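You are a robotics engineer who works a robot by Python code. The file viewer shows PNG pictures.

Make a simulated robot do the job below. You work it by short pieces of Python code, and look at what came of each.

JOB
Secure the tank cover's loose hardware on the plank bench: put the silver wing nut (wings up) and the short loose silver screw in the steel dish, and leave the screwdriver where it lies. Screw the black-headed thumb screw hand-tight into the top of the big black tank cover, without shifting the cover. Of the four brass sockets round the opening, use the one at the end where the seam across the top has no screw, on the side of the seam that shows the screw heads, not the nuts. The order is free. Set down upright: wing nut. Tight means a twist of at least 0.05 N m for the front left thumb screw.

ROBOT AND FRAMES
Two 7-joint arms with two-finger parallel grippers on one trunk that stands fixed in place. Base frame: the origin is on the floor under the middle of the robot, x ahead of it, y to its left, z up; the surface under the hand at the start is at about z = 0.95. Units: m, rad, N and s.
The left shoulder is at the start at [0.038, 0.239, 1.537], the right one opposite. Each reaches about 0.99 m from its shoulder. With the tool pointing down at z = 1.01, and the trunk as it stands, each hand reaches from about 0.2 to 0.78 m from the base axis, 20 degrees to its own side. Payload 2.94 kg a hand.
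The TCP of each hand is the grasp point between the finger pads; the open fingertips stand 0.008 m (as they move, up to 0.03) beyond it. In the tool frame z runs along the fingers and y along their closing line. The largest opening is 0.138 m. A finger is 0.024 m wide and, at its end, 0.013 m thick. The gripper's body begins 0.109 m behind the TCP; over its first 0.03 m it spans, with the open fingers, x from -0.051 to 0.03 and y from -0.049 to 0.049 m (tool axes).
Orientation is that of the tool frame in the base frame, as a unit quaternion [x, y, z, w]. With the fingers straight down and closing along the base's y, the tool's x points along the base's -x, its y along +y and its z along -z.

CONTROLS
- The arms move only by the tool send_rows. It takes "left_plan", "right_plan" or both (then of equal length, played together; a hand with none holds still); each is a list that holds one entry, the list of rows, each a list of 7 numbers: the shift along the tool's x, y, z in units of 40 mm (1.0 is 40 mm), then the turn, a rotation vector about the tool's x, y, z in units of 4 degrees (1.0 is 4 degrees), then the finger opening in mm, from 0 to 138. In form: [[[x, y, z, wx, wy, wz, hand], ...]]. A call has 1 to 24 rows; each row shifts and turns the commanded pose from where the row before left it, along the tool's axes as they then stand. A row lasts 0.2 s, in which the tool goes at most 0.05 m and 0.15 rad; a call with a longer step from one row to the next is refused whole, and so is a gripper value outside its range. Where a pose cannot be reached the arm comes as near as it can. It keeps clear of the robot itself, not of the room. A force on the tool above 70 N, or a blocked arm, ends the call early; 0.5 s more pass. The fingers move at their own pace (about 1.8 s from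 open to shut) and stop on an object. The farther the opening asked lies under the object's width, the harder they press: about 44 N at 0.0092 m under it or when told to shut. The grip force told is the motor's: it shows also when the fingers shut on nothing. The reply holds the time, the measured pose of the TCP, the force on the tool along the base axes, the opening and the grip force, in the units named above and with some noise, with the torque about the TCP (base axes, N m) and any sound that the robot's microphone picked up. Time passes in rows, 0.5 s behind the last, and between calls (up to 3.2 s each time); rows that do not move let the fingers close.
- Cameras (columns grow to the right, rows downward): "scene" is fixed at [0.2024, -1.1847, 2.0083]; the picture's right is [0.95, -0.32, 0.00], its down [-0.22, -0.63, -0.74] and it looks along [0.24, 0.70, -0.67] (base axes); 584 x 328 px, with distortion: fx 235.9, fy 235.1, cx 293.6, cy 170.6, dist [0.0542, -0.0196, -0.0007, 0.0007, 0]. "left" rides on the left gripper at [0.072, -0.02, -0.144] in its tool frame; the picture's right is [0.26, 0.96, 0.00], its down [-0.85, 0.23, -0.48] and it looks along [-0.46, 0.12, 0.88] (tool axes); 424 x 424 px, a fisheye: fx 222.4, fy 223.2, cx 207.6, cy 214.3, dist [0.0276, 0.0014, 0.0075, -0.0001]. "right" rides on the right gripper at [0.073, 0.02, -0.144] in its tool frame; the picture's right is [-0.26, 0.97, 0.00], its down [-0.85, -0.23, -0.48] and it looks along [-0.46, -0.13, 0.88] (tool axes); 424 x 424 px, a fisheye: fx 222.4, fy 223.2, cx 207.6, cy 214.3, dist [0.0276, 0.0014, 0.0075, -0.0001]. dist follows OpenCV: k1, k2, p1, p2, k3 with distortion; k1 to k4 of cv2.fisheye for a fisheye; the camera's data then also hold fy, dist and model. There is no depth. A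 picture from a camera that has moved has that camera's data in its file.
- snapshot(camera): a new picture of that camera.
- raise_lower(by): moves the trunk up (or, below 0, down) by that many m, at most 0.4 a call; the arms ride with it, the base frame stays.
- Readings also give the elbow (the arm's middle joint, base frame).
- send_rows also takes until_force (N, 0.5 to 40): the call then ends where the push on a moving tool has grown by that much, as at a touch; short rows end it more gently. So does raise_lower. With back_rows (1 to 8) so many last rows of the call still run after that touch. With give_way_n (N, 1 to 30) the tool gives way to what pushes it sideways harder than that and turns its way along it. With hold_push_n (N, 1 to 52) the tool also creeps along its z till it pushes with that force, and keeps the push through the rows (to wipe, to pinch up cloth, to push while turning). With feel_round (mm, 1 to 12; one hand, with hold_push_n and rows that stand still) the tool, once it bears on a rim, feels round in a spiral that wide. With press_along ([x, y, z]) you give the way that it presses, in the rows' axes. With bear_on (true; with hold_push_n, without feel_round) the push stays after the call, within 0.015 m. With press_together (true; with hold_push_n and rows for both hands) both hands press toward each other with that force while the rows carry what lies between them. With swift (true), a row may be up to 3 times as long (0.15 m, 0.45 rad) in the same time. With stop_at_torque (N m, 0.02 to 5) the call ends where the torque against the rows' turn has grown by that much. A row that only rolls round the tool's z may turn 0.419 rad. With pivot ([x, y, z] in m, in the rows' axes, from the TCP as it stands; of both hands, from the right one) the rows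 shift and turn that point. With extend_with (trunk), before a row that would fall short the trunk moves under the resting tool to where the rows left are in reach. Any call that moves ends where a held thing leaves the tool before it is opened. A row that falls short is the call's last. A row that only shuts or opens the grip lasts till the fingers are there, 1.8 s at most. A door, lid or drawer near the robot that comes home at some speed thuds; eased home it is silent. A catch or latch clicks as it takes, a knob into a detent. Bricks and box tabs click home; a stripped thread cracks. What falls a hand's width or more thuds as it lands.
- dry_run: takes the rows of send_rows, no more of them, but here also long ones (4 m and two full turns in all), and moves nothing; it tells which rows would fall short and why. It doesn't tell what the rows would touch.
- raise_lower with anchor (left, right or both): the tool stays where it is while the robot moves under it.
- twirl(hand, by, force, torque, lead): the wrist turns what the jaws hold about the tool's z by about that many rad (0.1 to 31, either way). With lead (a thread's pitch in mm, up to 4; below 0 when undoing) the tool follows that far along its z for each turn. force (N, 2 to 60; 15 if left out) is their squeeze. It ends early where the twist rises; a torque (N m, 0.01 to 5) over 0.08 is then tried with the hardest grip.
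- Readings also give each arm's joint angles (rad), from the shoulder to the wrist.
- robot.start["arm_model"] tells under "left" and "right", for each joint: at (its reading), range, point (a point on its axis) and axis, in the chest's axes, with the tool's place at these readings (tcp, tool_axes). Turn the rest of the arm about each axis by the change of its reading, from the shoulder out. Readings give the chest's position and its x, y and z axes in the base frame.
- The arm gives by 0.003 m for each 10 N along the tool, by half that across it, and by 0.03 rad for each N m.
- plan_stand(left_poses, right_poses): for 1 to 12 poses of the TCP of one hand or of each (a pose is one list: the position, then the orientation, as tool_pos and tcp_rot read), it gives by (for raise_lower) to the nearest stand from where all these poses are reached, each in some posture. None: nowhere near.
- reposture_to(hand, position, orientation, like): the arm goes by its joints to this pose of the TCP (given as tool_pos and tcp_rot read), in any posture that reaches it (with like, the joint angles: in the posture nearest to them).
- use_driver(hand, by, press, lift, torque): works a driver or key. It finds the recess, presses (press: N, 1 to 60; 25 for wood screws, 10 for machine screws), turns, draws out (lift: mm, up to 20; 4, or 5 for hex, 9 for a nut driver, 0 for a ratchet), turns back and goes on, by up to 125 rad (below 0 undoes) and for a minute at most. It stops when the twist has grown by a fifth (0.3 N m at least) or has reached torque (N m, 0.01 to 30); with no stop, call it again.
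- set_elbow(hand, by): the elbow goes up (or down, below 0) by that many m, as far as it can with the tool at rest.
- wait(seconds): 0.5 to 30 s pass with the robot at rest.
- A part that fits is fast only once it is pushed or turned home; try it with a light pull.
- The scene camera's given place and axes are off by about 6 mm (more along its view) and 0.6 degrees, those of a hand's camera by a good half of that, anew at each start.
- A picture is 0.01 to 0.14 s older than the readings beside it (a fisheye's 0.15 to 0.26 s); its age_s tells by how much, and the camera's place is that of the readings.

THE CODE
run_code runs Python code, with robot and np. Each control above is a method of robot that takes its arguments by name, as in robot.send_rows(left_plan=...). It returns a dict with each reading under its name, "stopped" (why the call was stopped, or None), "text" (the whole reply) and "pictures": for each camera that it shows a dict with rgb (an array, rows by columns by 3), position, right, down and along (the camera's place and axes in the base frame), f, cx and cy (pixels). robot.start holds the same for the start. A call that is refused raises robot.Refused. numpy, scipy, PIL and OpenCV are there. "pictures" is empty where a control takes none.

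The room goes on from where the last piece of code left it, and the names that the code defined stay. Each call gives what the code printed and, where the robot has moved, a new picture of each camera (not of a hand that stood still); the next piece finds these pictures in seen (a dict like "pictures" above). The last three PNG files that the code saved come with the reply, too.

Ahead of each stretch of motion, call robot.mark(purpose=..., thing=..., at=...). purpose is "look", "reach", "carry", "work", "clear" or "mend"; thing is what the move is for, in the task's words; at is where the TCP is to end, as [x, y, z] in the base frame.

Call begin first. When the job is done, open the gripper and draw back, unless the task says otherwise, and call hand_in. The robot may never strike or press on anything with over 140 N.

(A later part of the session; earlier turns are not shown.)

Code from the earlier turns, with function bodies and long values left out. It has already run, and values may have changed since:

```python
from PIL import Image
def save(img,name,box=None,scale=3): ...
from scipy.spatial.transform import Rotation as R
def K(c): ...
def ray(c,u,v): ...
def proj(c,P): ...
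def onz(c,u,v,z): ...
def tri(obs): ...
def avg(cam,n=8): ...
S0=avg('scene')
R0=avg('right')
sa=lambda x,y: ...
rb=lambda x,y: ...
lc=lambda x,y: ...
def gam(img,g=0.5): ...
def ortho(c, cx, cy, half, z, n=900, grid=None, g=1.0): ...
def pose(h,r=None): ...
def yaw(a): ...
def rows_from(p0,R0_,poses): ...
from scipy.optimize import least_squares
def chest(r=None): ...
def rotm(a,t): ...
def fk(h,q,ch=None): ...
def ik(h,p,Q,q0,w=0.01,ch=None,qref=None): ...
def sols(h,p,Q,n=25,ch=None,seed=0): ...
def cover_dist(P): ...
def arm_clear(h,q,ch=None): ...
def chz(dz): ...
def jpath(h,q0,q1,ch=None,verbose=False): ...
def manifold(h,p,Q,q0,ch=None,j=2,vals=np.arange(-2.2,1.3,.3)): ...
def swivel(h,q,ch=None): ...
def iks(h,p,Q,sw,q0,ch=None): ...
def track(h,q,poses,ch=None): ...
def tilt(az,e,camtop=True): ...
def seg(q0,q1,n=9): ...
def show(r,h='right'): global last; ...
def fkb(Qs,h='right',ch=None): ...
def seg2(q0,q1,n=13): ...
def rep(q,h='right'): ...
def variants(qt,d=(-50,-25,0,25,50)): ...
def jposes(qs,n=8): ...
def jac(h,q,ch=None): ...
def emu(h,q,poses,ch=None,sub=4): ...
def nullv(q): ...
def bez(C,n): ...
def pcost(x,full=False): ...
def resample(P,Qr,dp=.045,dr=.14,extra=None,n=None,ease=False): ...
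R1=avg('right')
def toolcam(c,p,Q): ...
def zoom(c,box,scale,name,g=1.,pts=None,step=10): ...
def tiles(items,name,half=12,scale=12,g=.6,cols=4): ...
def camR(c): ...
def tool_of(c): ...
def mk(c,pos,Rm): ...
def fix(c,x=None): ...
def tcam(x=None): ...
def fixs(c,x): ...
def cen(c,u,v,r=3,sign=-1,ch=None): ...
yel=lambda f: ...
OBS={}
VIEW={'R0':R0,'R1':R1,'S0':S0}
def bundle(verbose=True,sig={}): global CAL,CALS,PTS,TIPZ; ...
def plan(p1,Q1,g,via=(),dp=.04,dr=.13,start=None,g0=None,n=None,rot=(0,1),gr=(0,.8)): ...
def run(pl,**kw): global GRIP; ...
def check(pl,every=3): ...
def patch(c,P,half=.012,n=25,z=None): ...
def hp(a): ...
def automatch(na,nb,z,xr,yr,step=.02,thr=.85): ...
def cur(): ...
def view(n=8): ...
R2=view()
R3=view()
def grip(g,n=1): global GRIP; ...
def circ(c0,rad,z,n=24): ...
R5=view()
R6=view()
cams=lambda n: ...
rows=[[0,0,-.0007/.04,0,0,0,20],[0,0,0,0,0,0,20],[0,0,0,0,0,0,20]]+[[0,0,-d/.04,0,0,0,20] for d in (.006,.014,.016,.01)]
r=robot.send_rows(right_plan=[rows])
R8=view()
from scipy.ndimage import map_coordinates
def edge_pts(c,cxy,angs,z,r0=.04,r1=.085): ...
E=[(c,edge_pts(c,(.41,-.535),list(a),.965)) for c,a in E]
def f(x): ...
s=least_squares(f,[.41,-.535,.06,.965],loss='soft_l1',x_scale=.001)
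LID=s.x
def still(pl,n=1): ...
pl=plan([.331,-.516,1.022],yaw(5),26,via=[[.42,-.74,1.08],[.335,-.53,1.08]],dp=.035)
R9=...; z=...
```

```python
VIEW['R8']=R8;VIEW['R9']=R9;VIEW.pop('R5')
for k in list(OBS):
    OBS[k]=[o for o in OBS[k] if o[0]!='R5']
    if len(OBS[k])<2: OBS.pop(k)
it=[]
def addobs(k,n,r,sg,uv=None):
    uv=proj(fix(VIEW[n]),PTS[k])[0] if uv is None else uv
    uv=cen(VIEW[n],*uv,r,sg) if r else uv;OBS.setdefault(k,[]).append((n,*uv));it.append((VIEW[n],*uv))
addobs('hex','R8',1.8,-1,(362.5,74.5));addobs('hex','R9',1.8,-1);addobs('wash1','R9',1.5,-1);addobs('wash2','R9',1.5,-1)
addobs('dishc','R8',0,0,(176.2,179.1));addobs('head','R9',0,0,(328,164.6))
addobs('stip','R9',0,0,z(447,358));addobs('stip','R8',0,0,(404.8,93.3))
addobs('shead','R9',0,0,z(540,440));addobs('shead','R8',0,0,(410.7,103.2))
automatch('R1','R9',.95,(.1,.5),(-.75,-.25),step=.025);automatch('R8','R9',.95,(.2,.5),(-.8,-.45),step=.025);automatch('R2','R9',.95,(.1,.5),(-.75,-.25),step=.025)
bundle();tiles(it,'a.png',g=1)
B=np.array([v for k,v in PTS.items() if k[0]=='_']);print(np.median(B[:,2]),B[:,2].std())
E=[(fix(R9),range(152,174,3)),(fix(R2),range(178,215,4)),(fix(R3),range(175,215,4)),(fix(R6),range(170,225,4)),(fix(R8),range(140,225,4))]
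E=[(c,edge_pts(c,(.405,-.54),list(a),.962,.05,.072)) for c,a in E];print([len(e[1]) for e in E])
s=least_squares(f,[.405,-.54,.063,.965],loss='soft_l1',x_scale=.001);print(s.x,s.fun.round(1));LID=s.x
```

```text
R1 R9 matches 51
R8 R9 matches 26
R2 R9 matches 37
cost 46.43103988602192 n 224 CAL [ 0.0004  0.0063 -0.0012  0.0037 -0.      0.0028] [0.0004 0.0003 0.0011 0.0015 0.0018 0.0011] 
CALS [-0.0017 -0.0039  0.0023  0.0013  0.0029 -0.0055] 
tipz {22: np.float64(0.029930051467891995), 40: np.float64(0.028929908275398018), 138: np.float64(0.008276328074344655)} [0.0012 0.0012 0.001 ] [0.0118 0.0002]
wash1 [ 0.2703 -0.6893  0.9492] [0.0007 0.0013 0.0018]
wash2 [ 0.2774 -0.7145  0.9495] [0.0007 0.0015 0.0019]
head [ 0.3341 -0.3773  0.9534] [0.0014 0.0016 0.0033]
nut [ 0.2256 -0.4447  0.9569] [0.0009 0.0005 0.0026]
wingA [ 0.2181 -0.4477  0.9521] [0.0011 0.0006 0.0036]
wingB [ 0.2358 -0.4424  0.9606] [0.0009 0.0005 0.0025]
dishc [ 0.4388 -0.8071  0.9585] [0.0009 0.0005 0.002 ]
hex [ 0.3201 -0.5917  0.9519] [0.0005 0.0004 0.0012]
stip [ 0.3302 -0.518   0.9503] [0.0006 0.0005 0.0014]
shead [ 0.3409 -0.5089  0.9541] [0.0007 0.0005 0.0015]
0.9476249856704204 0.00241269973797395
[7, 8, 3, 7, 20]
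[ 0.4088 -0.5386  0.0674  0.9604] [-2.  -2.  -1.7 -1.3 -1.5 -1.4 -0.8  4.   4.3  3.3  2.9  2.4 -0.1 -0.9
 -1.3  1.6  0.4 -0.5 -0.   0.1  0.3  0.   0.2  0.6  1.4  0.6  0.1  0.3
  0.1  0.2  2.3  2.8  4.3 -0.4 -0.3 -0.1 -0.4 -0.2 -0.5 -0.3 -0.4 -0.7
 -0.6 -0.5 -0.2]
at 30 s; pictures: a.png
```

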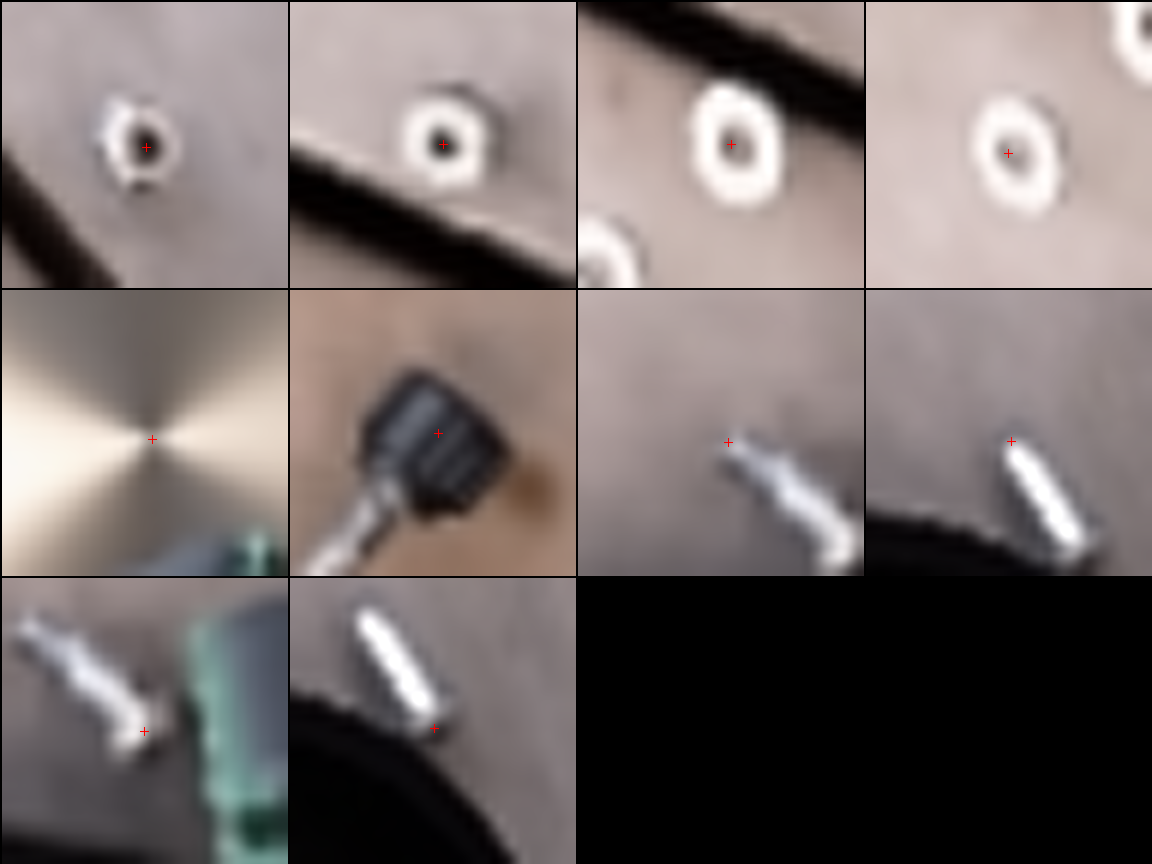

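```python
def adj(n):
    c=fix(VIEW[n]);ob=[(PTS[k],o[1:]) for k in OBS for o in OBS[k] if o[0]==n and k in PTS]
    P_=np.array([o[0] for o in ob]);U=np.array([o[1] for o in ob])
    s=least_squares(lambda x:np.r_[((proj(fixs(c,x),P_)-U)/.4).ravel(),x[:3]/.0003,x[3:]/.001],np.zeros(6),x_scale=.001,loss='soft_l1');print(n,s.x)
    return fixs(c,s.x)
A={n:adj(n) for n in ['R1','R2','R3','R6','R8','R9']}
for nm,zz in [('a.png',.962),('b.png',.970)]:
    Image.fromarray(np.vstack([np.hstack([ortho(A[c],.385,-.565,.085,zz,grid=.02,n=600,g=.45) for c in cs]) for cs in [('R9','R8'),('R2','R1')]])).save(nm)
```

```text
R1 [ 0.001  -0.0004  0.0001 -0.0041 -0.0027 -0.0002]
R2 [-0.      0.0003 -0.0005  0.0009  0.0007 -0.0003]
R3 [-0.0001  0.0002  0.0002  0.0004 -0.0001  0.0003]
R6 [ 0.0001  0.      0.      0.     -0.0003 -0.0001]
R8 [ 0.      0.     -0.0003 -0.0003 -0.0001  0.0003]
R9 [-0.0007 -0.0002  0.0004 -0.0005  0.0004 -0.0005]
at 30 s; pictures: a.png, b.png
```

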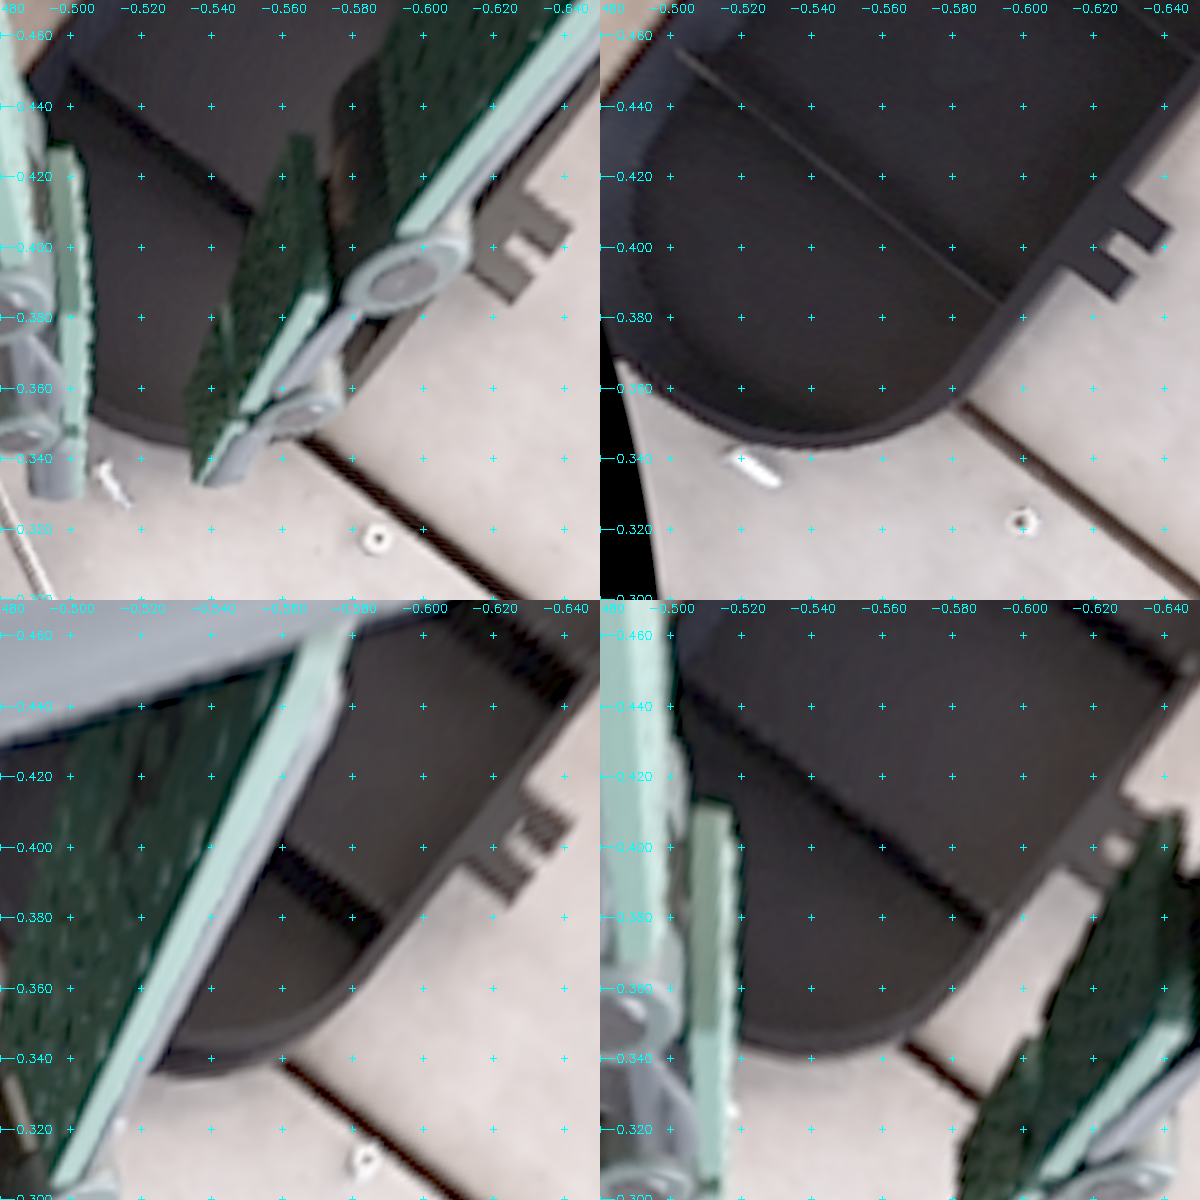

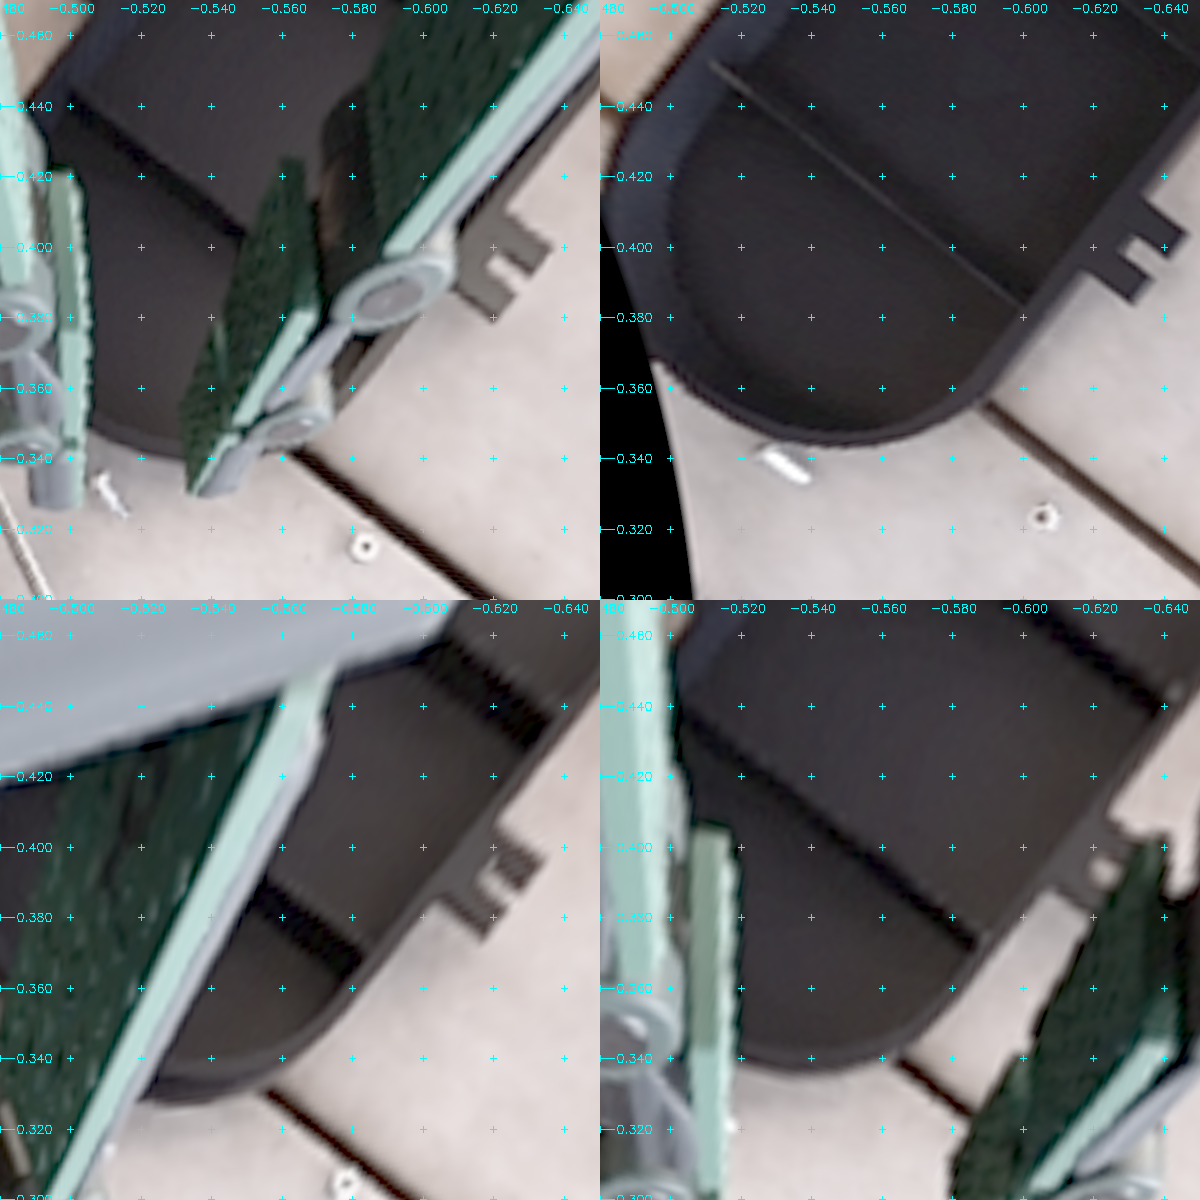

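```python
c9=A['R9']
ST=onz(c9,*OBS['stip'][0][1:],.9505)[:2];SH=onz(c9,*z(537,437),.9532)[:2];print(ST,SH,np.degrees(np.arctan2(*(SH-ST)[::-1])),np.linalg.norm(SH-ST))
sA=onz(c9,*z(562,0),.960)[:2];sB=onz(c9,*z(900,480),.956)[:2];print(sA,sB, 'shaft width',np.linalg.norm(onz(c9,*z(680,215),.959)-onz(c9,*z(722,185),.959)))
sd_=(sB-sA)/np.linalg.norm(sB-sA);sn=np.array([sd_[1],-sd_[0]])
LC=np.array([.408,-.5405]);LR=.065
ax=(SH-ST)/np.linalg.norm(SH-ST);pr=np.array([-ax[1],ax[0]])
SP=np.array([ST,ST+ax*.003+pr*.0017,ST+ax*.003-pr*.0017,SH+pr*.0036-ax*.001,SH-pr*.0036-ax*.001,SH+pr*.0033+ax*.001,SH-pr*.0033+ax*.001,SH+ax*.002])
def foot(c,psi,g):
    a=np.array([np.cos(np.radians(psi)),np.sin(np.radians(psi))]);b=np.array([-a[1],a[0]]);out=[]
    for sg in (1,-1):
        cs=[c+a*u+b*sg*v for u,v in [(.012,g/2),(.012,g/2+.013),(-.012,g/2+.013),(-.012,g/2),(.012,g/2)]]
        out.append(np.vstack([np.linspace(cs[i],cs[i+1],6) for i in range(4)]))
    return np.vstack(out),a,b
for psi in [-55,-50,-45,-40,-30,-10,0,5,10,15,20,25,30,40]:
    _,a,b=foot(ST,psi,0);lo_,hi_=(SP@b).min(),(SP@b).max();g=hi_-lo_+.004
    o=[]
    for fe in ([.002,.004,.006,.008] if psi<-20 else [-.008,-.006,-.004,-.002,0,.002]):
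        c=a*(SH@a+fe-.012)+b*(lo_+hi_)/2;F,_,_=foot(c,psi,g)
        o.append('fe %d: lid %.1f shaft %.1f'%(fe*1000,(np.linalg.norm(F-LC,axis=1).min()-LR)*1000,(((F-sA)@sn).min()-.0027)*1000))
    print(psi,round(g*1000,1),' | '.join(o))
```

```text
[ 0.3299 -0.518 ] [ 0.3404 -0.5094] 39.455386260427034 0.01353867445073914
[ 0.2901 -0.4977] [ 0.3519 -0.4686] shaft width 0.005590110919438496
-55 19.5 fe 2: lid 0.6 shaft 4.7 | fe 4: lid -1.3 shaft 6.7 | fe 6: lid -3.2 shaft 8.7 | fe 8: lid -5.1 shaft 10.6
-50 19.5 fe 2: lid 2.0 shaft 3.7 | fe 4: lid 0.0 shaft 5.6 | fe 6: lid -1.9 shaft 7.6 | fe 8: lid -3.9 shaft 9.5
-45 19.5 fe 2: lid 3.4 shaft 2.9 | fe 4: lid 1.4 shaft 4.7 | fe 6: lid -0.6 shaft 6.6 | fe 8: lid -2.6 shaft 8.5
-40 19.3 fe 2: lid 4.9 shaft 2.2 | fe 4: lid 2.9 shaft 4.0 | fe 6: lid 0.9 shaft 5.9 | fe 8: lid -1.1 shaft 7.7
-30 18.8 fe 2: lid 7.1 shaft 1.5 | fe 4: lid 5.1 shaft 3.1 | fe 6: lid 3.1 shaft 4.8 | fe 8: lid 1.1 shaft 6.4
-10 17.2 fe -8: lid 15.0 shaft -3.8 | fe -6: lid 13.0 shaft -2.6 | fe -4: lid 11.0 shaft -1.5 | fe -2: lid 9.0 shaft -0.3 | fe 0: lid 7.0 shaft 0.8 | fe 2: lid 5.0 shaft 2.0
0 15.8 fe -8: lid 11.0 shaft -0.8 | fe -6: lid 9.0 shaft 0.1 | fe -4: lid 7.0 shaft 0.9 | fe -2: lid 5.0 shaft 1.8 | fe 0: lid 3.1 shaft 2.6 | fe 2: lid 1.1 shaft 3.5
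5 14.9 fe -8: lid 9.1 shaft 1.1 | fe -6: lid 7.1 shaft 1.8 | fe -4: lid 5.1 shaft 2.5 | fe -2: lid 3.2 shaft 3.2 | fe 0: lid 1.2 shaft 3.9 | fe 2: lid -0.7 shaft 4.6
10 14.0 fe -8: lid 7.2 shaft 3.2 | fe -6: lid 5.3 shaft 3.7 | fe -4: lid 3.4 shaft 4.3 | fe -2: lid 1.5 shaft 4.8 | fe 0: lid -0.4 shaft 5.3 | fe 2: lid -2.3 shaft 5.8
15 13.3 fe -8: lid 5.5 shaft 5.5 | fe -6: lid 3.7 shaft 5.9 | fe -4: lid 1.8 shaft 6.2 | fe -2: lid -0.0 shaft 6.6 | fe 0: lid -1.8 shaft 6.9 | fe 2: lid -3.6 shaft 7.3
20 12.6 fe -8: lid 3.9 shaft 8.0 | fe -6: lid 2.2 shaft 8.2 | fe -4: lid 0.4 shaft 8.4 | fe -2: lid -1.3 shaft 8.6 | fe 0: lid -3.0 shaft 8.8 | fe 2: lid -4.7 shaft 9.0
25 11.7 fe -8: lid 2.5 shaft 10.8 | fe -6: lid 0.9 shaft 10.8 | fe -4: lid -0.8 shaft 10.8 | fe -2: lid -2.4 shaft 10.8 | fe 0: lid -4.0 shaft 10.8 | fe 2: lid -5.5 shaft 10.8
30 11.1 fe -8: lid 1.1 shaft 11.6 | fe -6: lid -0.4 shaft 11.5 | fe -4: lid -1.9 shaft 11.3 | fe -2: lid -3.4 shaft 11.1 | fe 0: lid -4.8 shaft 11.0 | fe 2: lid -6.3 shaft 10.8
40 11.2 fe -8: lid -2.1 shaft 13.4 | fe -6: lid -3.3 shaft 12.9 | fe -4: lid -4.5 shaft 12.3 | fe -2: lid -5.7 shaft 11.8 | fe 0: lid -6.8 shaft 11.3 | fe 2: lid -7.9 shaft 10.8
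at 30 s; pictures: none, as the robot has not moved
```

```python
psi=9;_,a,b=foot(ST,psi,0);lo_,hi_=(SP@b).min(),(SP@b).max()
cg=a*(SH@a-.0036-.012)+b*((lo_+hi_)/2-.0003);print(cg)
pl=plan([*cg,.998],yaw(psi),15,dp=.008);run(still(pl))
R10=view();c=fix(R10);p,Q=cur()
tipc=np.array([[sx*.012,sy*v,.03] for sx in (1,-1) for sy in (1,-1) for v in (.0075,.0205)]);W=p+Q.apply(tipc);W[:,2]=.951
z=zoom(R10,(160,155,250,245),11,'a.png',.6,proj(c,W))
print(proj(c,[[*ST,.9505],[*SH,.9532]]))
```

```text
[ 0.3253 -0.5139]
t 31.5 stopped: None
  _tool_pos [0.3245, -0.5146, 0.9988];  _tcp_rot [-0.078, 0.997, -0.002, 0.004];  _force [1.1, 0.5, 0.1];  _moment [0.0, 0.0, 0.04];  _finger_gap 0.0147;  _gripper_force 0.1;  _joint angles [-0.26, 0.953, -0.094, 2.047, 0.871, -1.532, 0.202];  _elbow [-0.0319, -0.5515, 1.2884]; chest [-0.0002, -0.0013, 1.5025]
   ["right joints allow a turn about the tool's z of: [4.887, -3.491]"]
  now [ 0.3248 -0.5155  0.9985] off [-0.474  -1.6531  0.4971] mm [-0.17 -0.46 -0.04] deg
[[200.3257 192.9665]
 [210.5769 203.2394]]
at 31 s; pictures: scene, right, a.png
```

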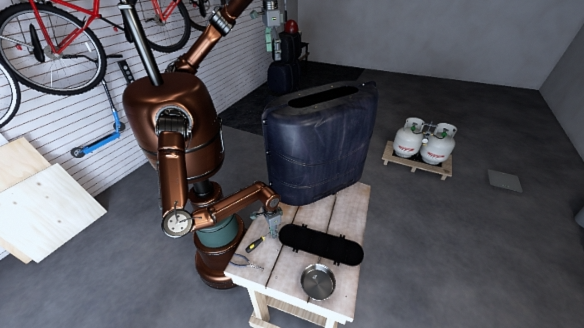

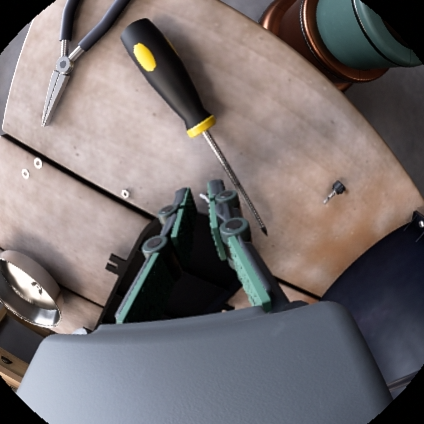

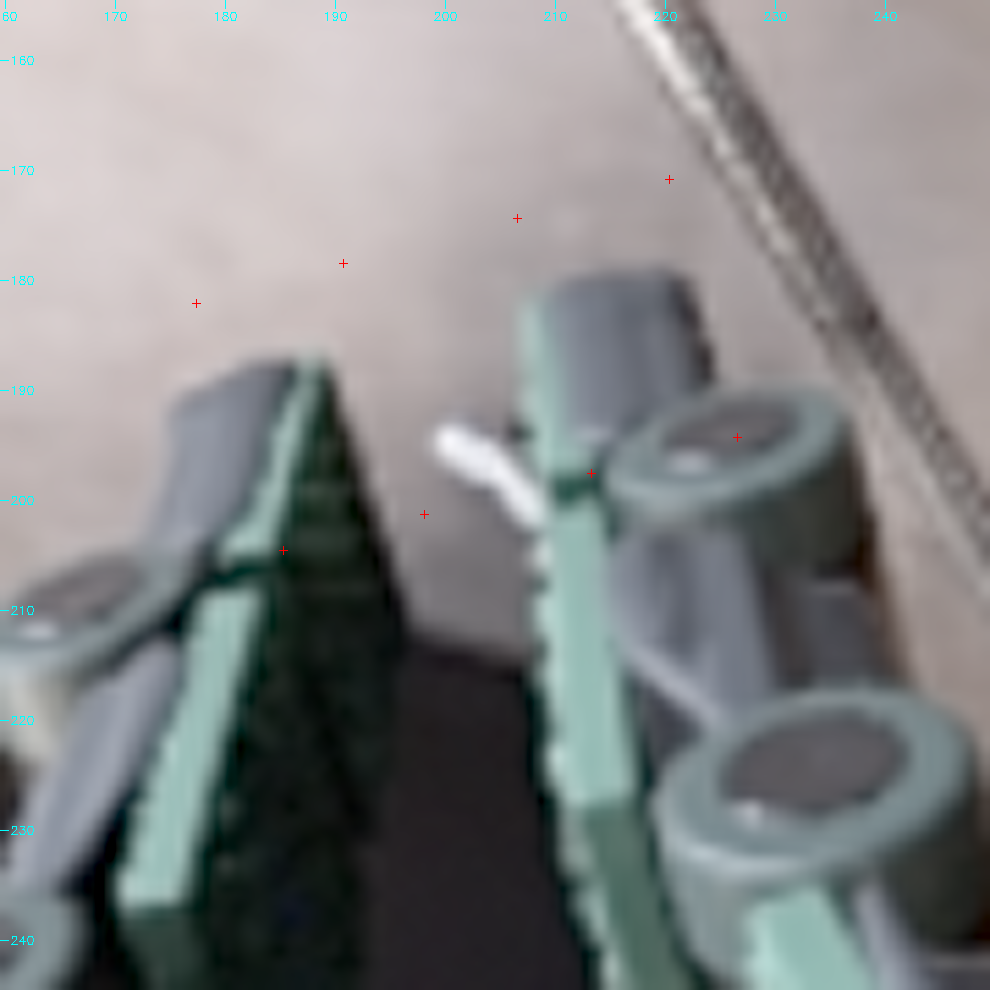

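```python
p,Q=cur();xy=p[:2]+[.0014,.0006];Qg=R.from_euler('y',.3,degrees=True)*yaw(9)
zs=[.995,.991,.9875,.985,.9835,.9825]+list(np.arange(.9817,.9765,-.0008))
ps=[(np.r_[p[:2]+(xy-p[:2])*min(1,(i+1)/2),zz],Qg,15) for i,zz in enumerate(zs)]
run(((p,Q),ps),until_force=2.5)
R11=view();z=zoom(R11,(160,155,250,245),11,'a.png',.6)
```

```text
t 34.6 stopped: stopped in row 13 (right hand): the force on the tool changed by as much as was asked; the commanded pose now lies on the row's line, as far along as the tool got
  _tool_pos [0.3262, -0.5146, 0.9792];  _tcp_rot [-0.078, 0.997, 0.002, -0.003];  _force [-0.4, 0.7, 1.6];  _moment [-0.04, -0.01, -0.02];  _finger_gap 0.0147;  _gripper_force 0.0;  _joint angles [-0.237, 0.934, -0.133, 1.997, 0.857, -1.515, 0.188];  _elbow [-0.0249, -0.5448, 1.2766]; chest [-0.0003, -0.0011, 1.5025]
   ["right joints allow a turn about the tool's z of: [4.712, -3.491]", "stopped in row 13 (right hand): the force on the tool changed by as much as was asked; the commanded pose now lies on the row's line, as far along as the tool got"]
  now [ 0.3259 -0.5141  0.9785] off [-0.2601  0.8399  1.6497] mm [ 0.17  0.18 -0.06] deg
at 35 s; pictures: scene, right, a.png
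```

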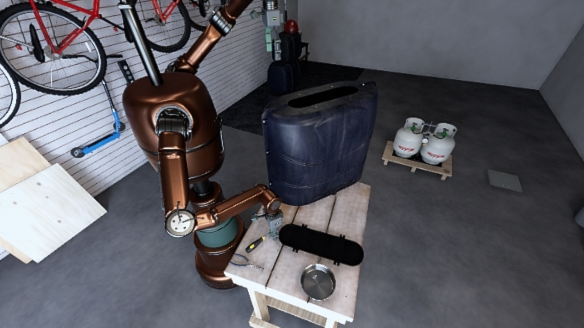

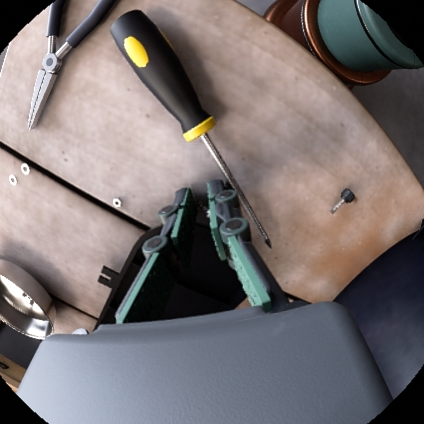

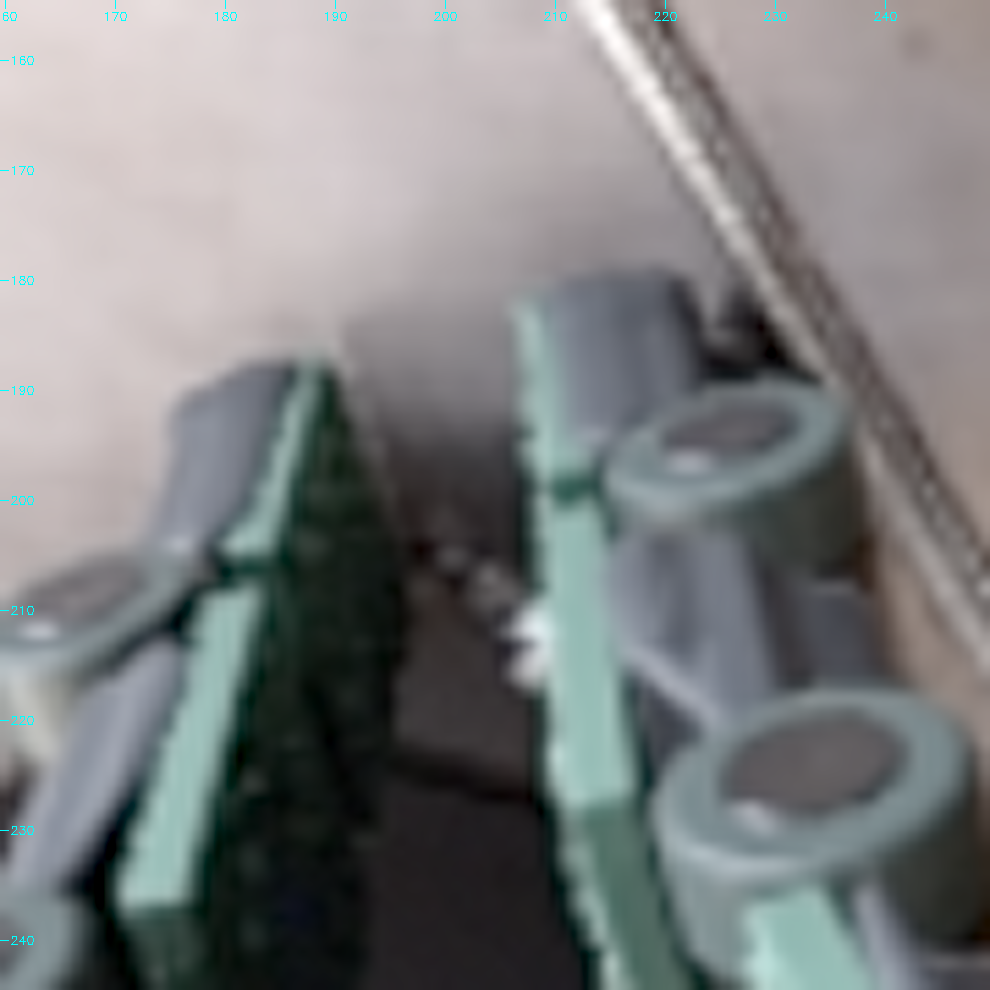

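```python
r=robot.send_rows(right_plan=[[[0,0,-.0005/.04,0,0,0,0],[0,0,0,0,0,0,0],[0,0,0,0,0,0,0]]]);GRIP=0;show(r);print(cur()[0])
R12=view();z=zoom(R12,(160,155,250,245),11,'a.png',.6)
```

```text
t 36.0 stopped: None
  _tool_pos [0.3264, -0.5149, 0.9788];  _tcp_rot [-0.078, 0.997, 0.002, -0.003];  _force [0.1, 0.0, 0.3];  _moment [0.01, 0.0, 0.0];  _finger_gap 0.0041;  _gripper_force 41.4;  _joint angles [-0.237, 0.934, -0.133, 1.995, 0.859, -1.513, 0.188];  _elbow [-0.0249, -0.5448, 1.2766]; chest [-0.0002, -0.0013, 1.5025]
   ["right joints allow a turn about the tool's z of: [4.712, -3.491]"]
[ 0.3262 -0.5144  0.9781]
at 36 s; pictures: scene, right, a.png
```

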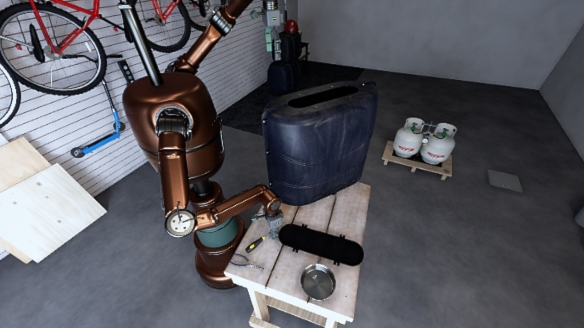

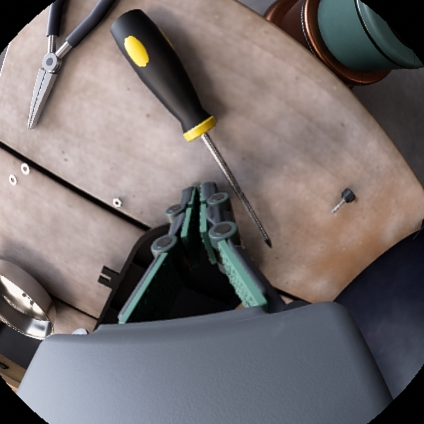

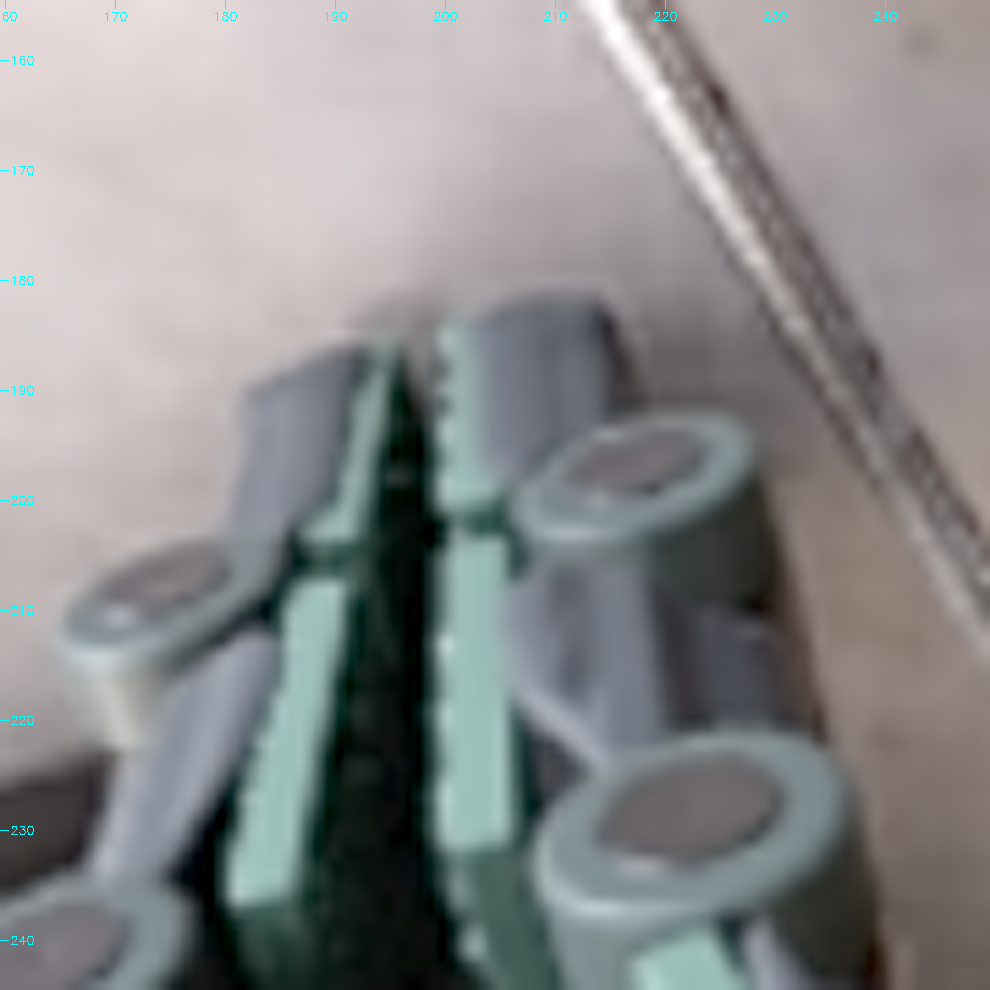

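```python
robot.mark(purpose='carry',thing='short loose silver screw',at=[.415,-.817,.993])
p,Q=cur()
pre=[(p+[0,0,.006],Q,0),(p+[0,0,.02],Q,0)]
pl=plan([.415,-.817,1.018],yaw(9),0,via=[p+[0,0,.10],[.415,-.817,1.10]],dp=.035,start=(pre[-1][0],Q))
pl=((p,Q),pre+pl[1]+[(np.array([.415,-.817,1.011]),yaw(9),0)])
print(robot.dry_run(right_plan=[rows_from(p,Q,pl[1]+[([.415,-.817,.988],yaw(9),0)])])['text'])
if check(pl):
    run(still(pl));R13=view();z=zoom(R13,(150,140,280,250),8,'a.png',.7)
```

```text
every row is in reach
2 [ 0.327 -0.519  1.014] [-0.24  0.98 -0.08  2.06  0.92 -1.57  0.21] 0.0 0.006 [-0.03 -0.56  1.29] 0.208
5 [ 0.352 -0.601  1.059] [-0.19  1.08  0.05  1.9   1.07 -1.59  0.05] 0.0 0.002 [-0.   -0.58  1.33] 0.266
8 [ 0.379 -0.695  1.07 ] [-0.05  1.13  0.05  1.57  1.13 -1.57 -0.19] 0.0 0.007 [ 0.04 -0.59  1.34] 0.342
11 [ 0.407 -0.788  1.054] [ 0.25  1.12 -0.09  1.05  1.12 -1.49 -0.51] 0.001 0.014 [ 0.12 -0.58  1.35] 0.351
14 [ 0.415 -0.817  1.011] [ 0.48  1.04 -0.23  0.62  1.1  -1.36 -0.73] 0.0 0.004 [ 0.19 -0.56  1.35] 0.315
15 every row is in reach
t 39.3 stopped: None
  _tool_pos [0.4132, -0.816, 1.0164];  _tcp_rot [-0.078, 0.997, -0.002, -0.001];  _force [0.5, -0.6, -1.0];  _moment [0.02, 0.04, 0.01];  _finger_gap 0.0041;  _gripper_force 41.4;  _joint angles [0.435, 1.059, -0.222, 0.693, 1.105, -1.379, -0.698];  _elbow [0.1729, -0.5603, 1.3529]; chest [-0.0003, -0.0015, 1.5025]
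   ["right joints allow a turn about the tool's z of: [3.84, -2.269]"]
  now [ 0.4131 -0.8161  1.0161] off [-1.8979  0.9175  5.146 ] mm [-0.28  0.18 -0.06] deg
at 39 s; pictures: scene, right, a.png
```

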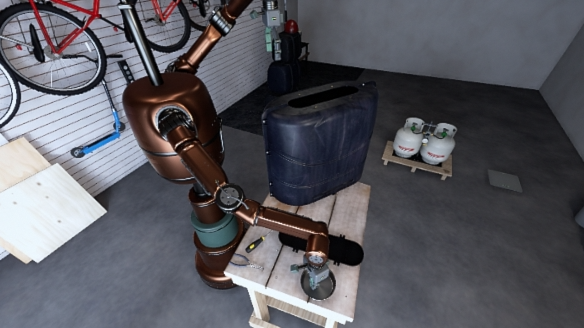

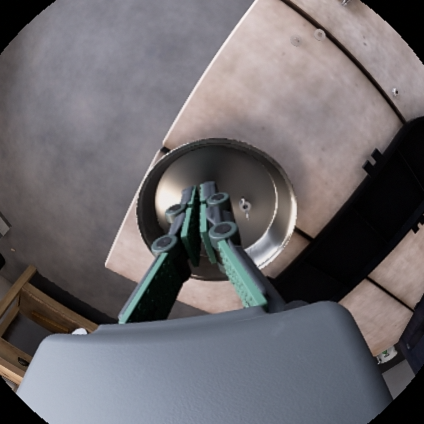

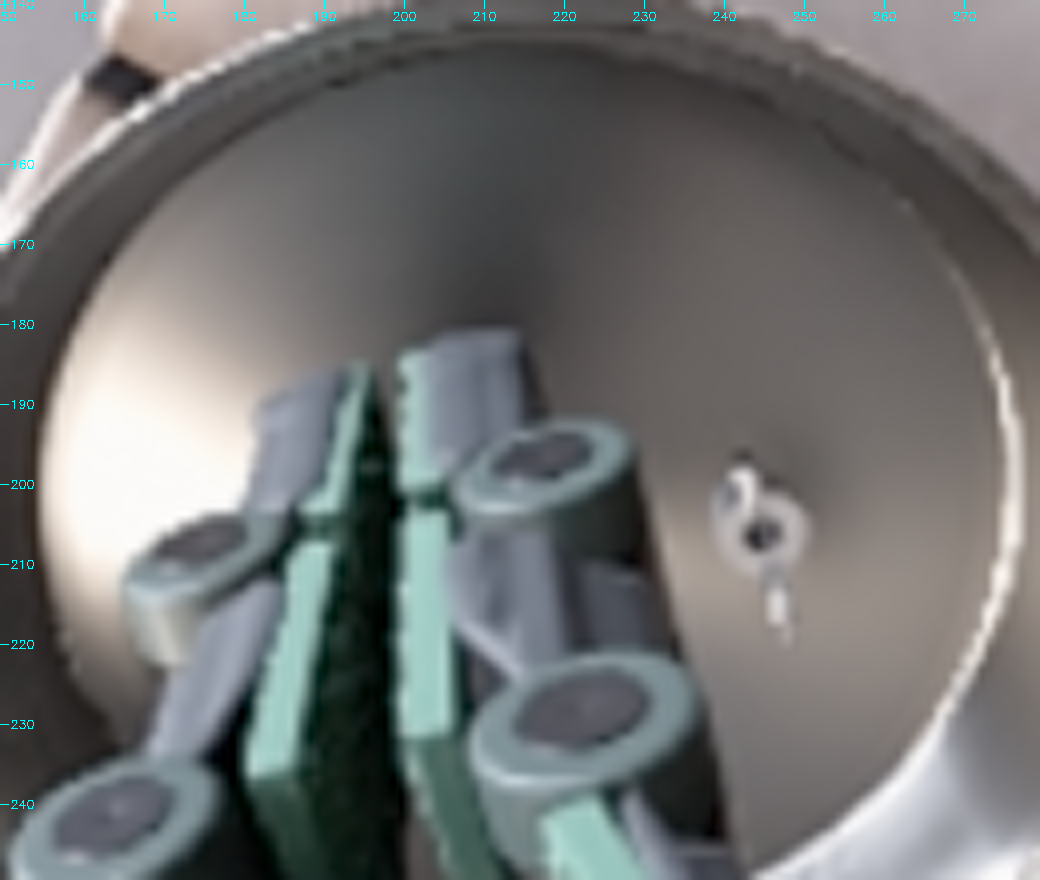

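```python
p,Q=cur();xy=np.array([.412,-.8135])
zs=[1.011,1.006,1.001,.9975,.9955]+list(np.arange(.994,.9865,-.001))
ps=[(np.r_[p[:2]+(xy-p[:2])*min(1,(i+1)/3),zz],yaw(9),0) for i,zz in enumerate(zs)]
r=run(((p,Q),ps),until_force=2.5)
```

```text
t 41.7 stopped: stopped in row 9 (right hand): the force on the tool changed by as much as was asked; the commanded pose now lies on the row's line, as far along as the tool got
  _tool_pos [0.4154, -0.8136, 0.9923];  _tcp_rot [-0.078, 0.997, 0.001, 0.003];  _force [-0.5, 1.0, 1.5];  _moment [0.07, -0.04, 0.01];  _finger_gap 0.0041;  _gripper_force 41.1;  _joint angles [0.487, 1.018, -0.25, 0.571, 1.103, -1.321, -0.759];  _elbow [0.1931, -0.5502, 1.3486]; chest [-0.0002, -0.0012, 1.5025]
   ["right joints allow a turn about the tool's z of: [4.014, -2.269]", "stopped in row 9 (right hand): the force on the tool changed by as much as was asked; the commanded pose now lies on the row's line, as far along as the tool got"]
  now [ 0.4146 -0.8133  0.9918] off [2.6187 0.2418 4.811 ] mm [ 0.12 -0.37  0.01] deg
at 42 s; pictures: scene, right
```

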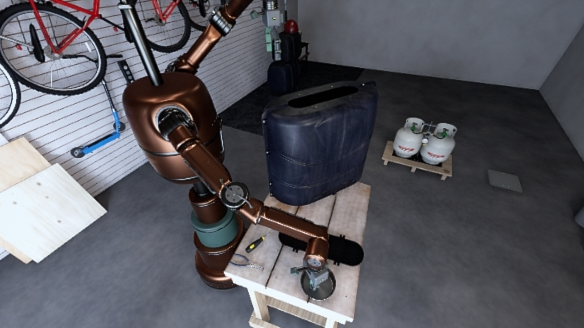

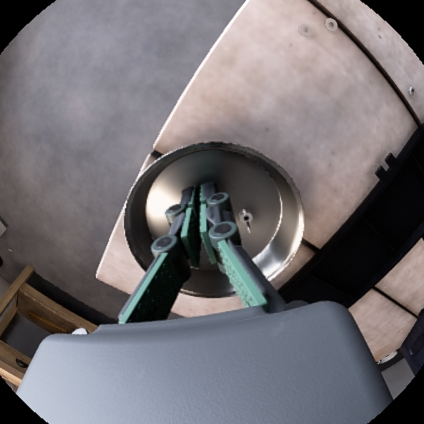

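```python
robot.mark(purpose='clear',thing='short loose silver screw',at=[.4146,-.8133,1.04])
rows=[[0,0,-.0006/.04,0,0,0,15],[0,0,0,0,0,0,15],[0,0,0,0,0,0,15]]+[[0,0,-d/.04,0,0,0,g] for d,g in ((.006,15),(.014,15),(.018,24),(.012,24))]
r=robot.send_rows(right_plan=[rows]);GRIP=24;show(r)
R14=view();z=zoom(R14,(150,140,280,250),8,'a.png',.7)
ims=[]
for c in [R1,R9,R10,R11]:
    u,v=np.round(proj(fix(c),[.339,-.382,.952])[0]).astype(int);zoom(c,(u-18,v-18,u+18,v+18),15,'t.png',.8,step=5);ims.append(np.array(Image.open('t.png')));print(u-18,v-18)
Image.fromarray(np.vstack([np.hstack(ims[:2]),np.hstack(ims[2:])])).save('b.png')
ims=[]
for c in [R1,R9,R10,R3]:
    u,v=np.round(proj(fix(c),[.393,-.233,.965])[0]).astype(int);u=min(u,406);zoom(c,(u-18,v-18,u+18,v+18),15,'t.png',.6,step=5);ims.append(np.array(Image.open('t.png')))
Image.fromarray(np.vstack([np.hstack(ims[:2]),np.hstack(ims[2:])])).save('c.png')
```

```text
t 43.8 stopped: None
  _tool_pos [0.4133, -0.8129, 1.0413];  _tcp_rot [-0.078, 0.997, -0.001, 0.004];  _force [-1.4, -0.3, -0.3];  _moment [0.0, -0.01, 0.02];  _finger_gap 0.024;  _gripper_force 0.1;  _joint angles [0.37, 1.1, -0.166, 0.826, 1.115, -1.433, -0.641];  _elbow [0.1539, -0.5698, 1.3575]; chest [-0.0003, -0.0014, 1.5025]
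   ["right joints allow a turn about the tool's z of: [3.84, -2.269]"]
299 176
305 151
316 172
324 180
at 44 s; pictures: scene, right, b.png, t.png, c.png
```

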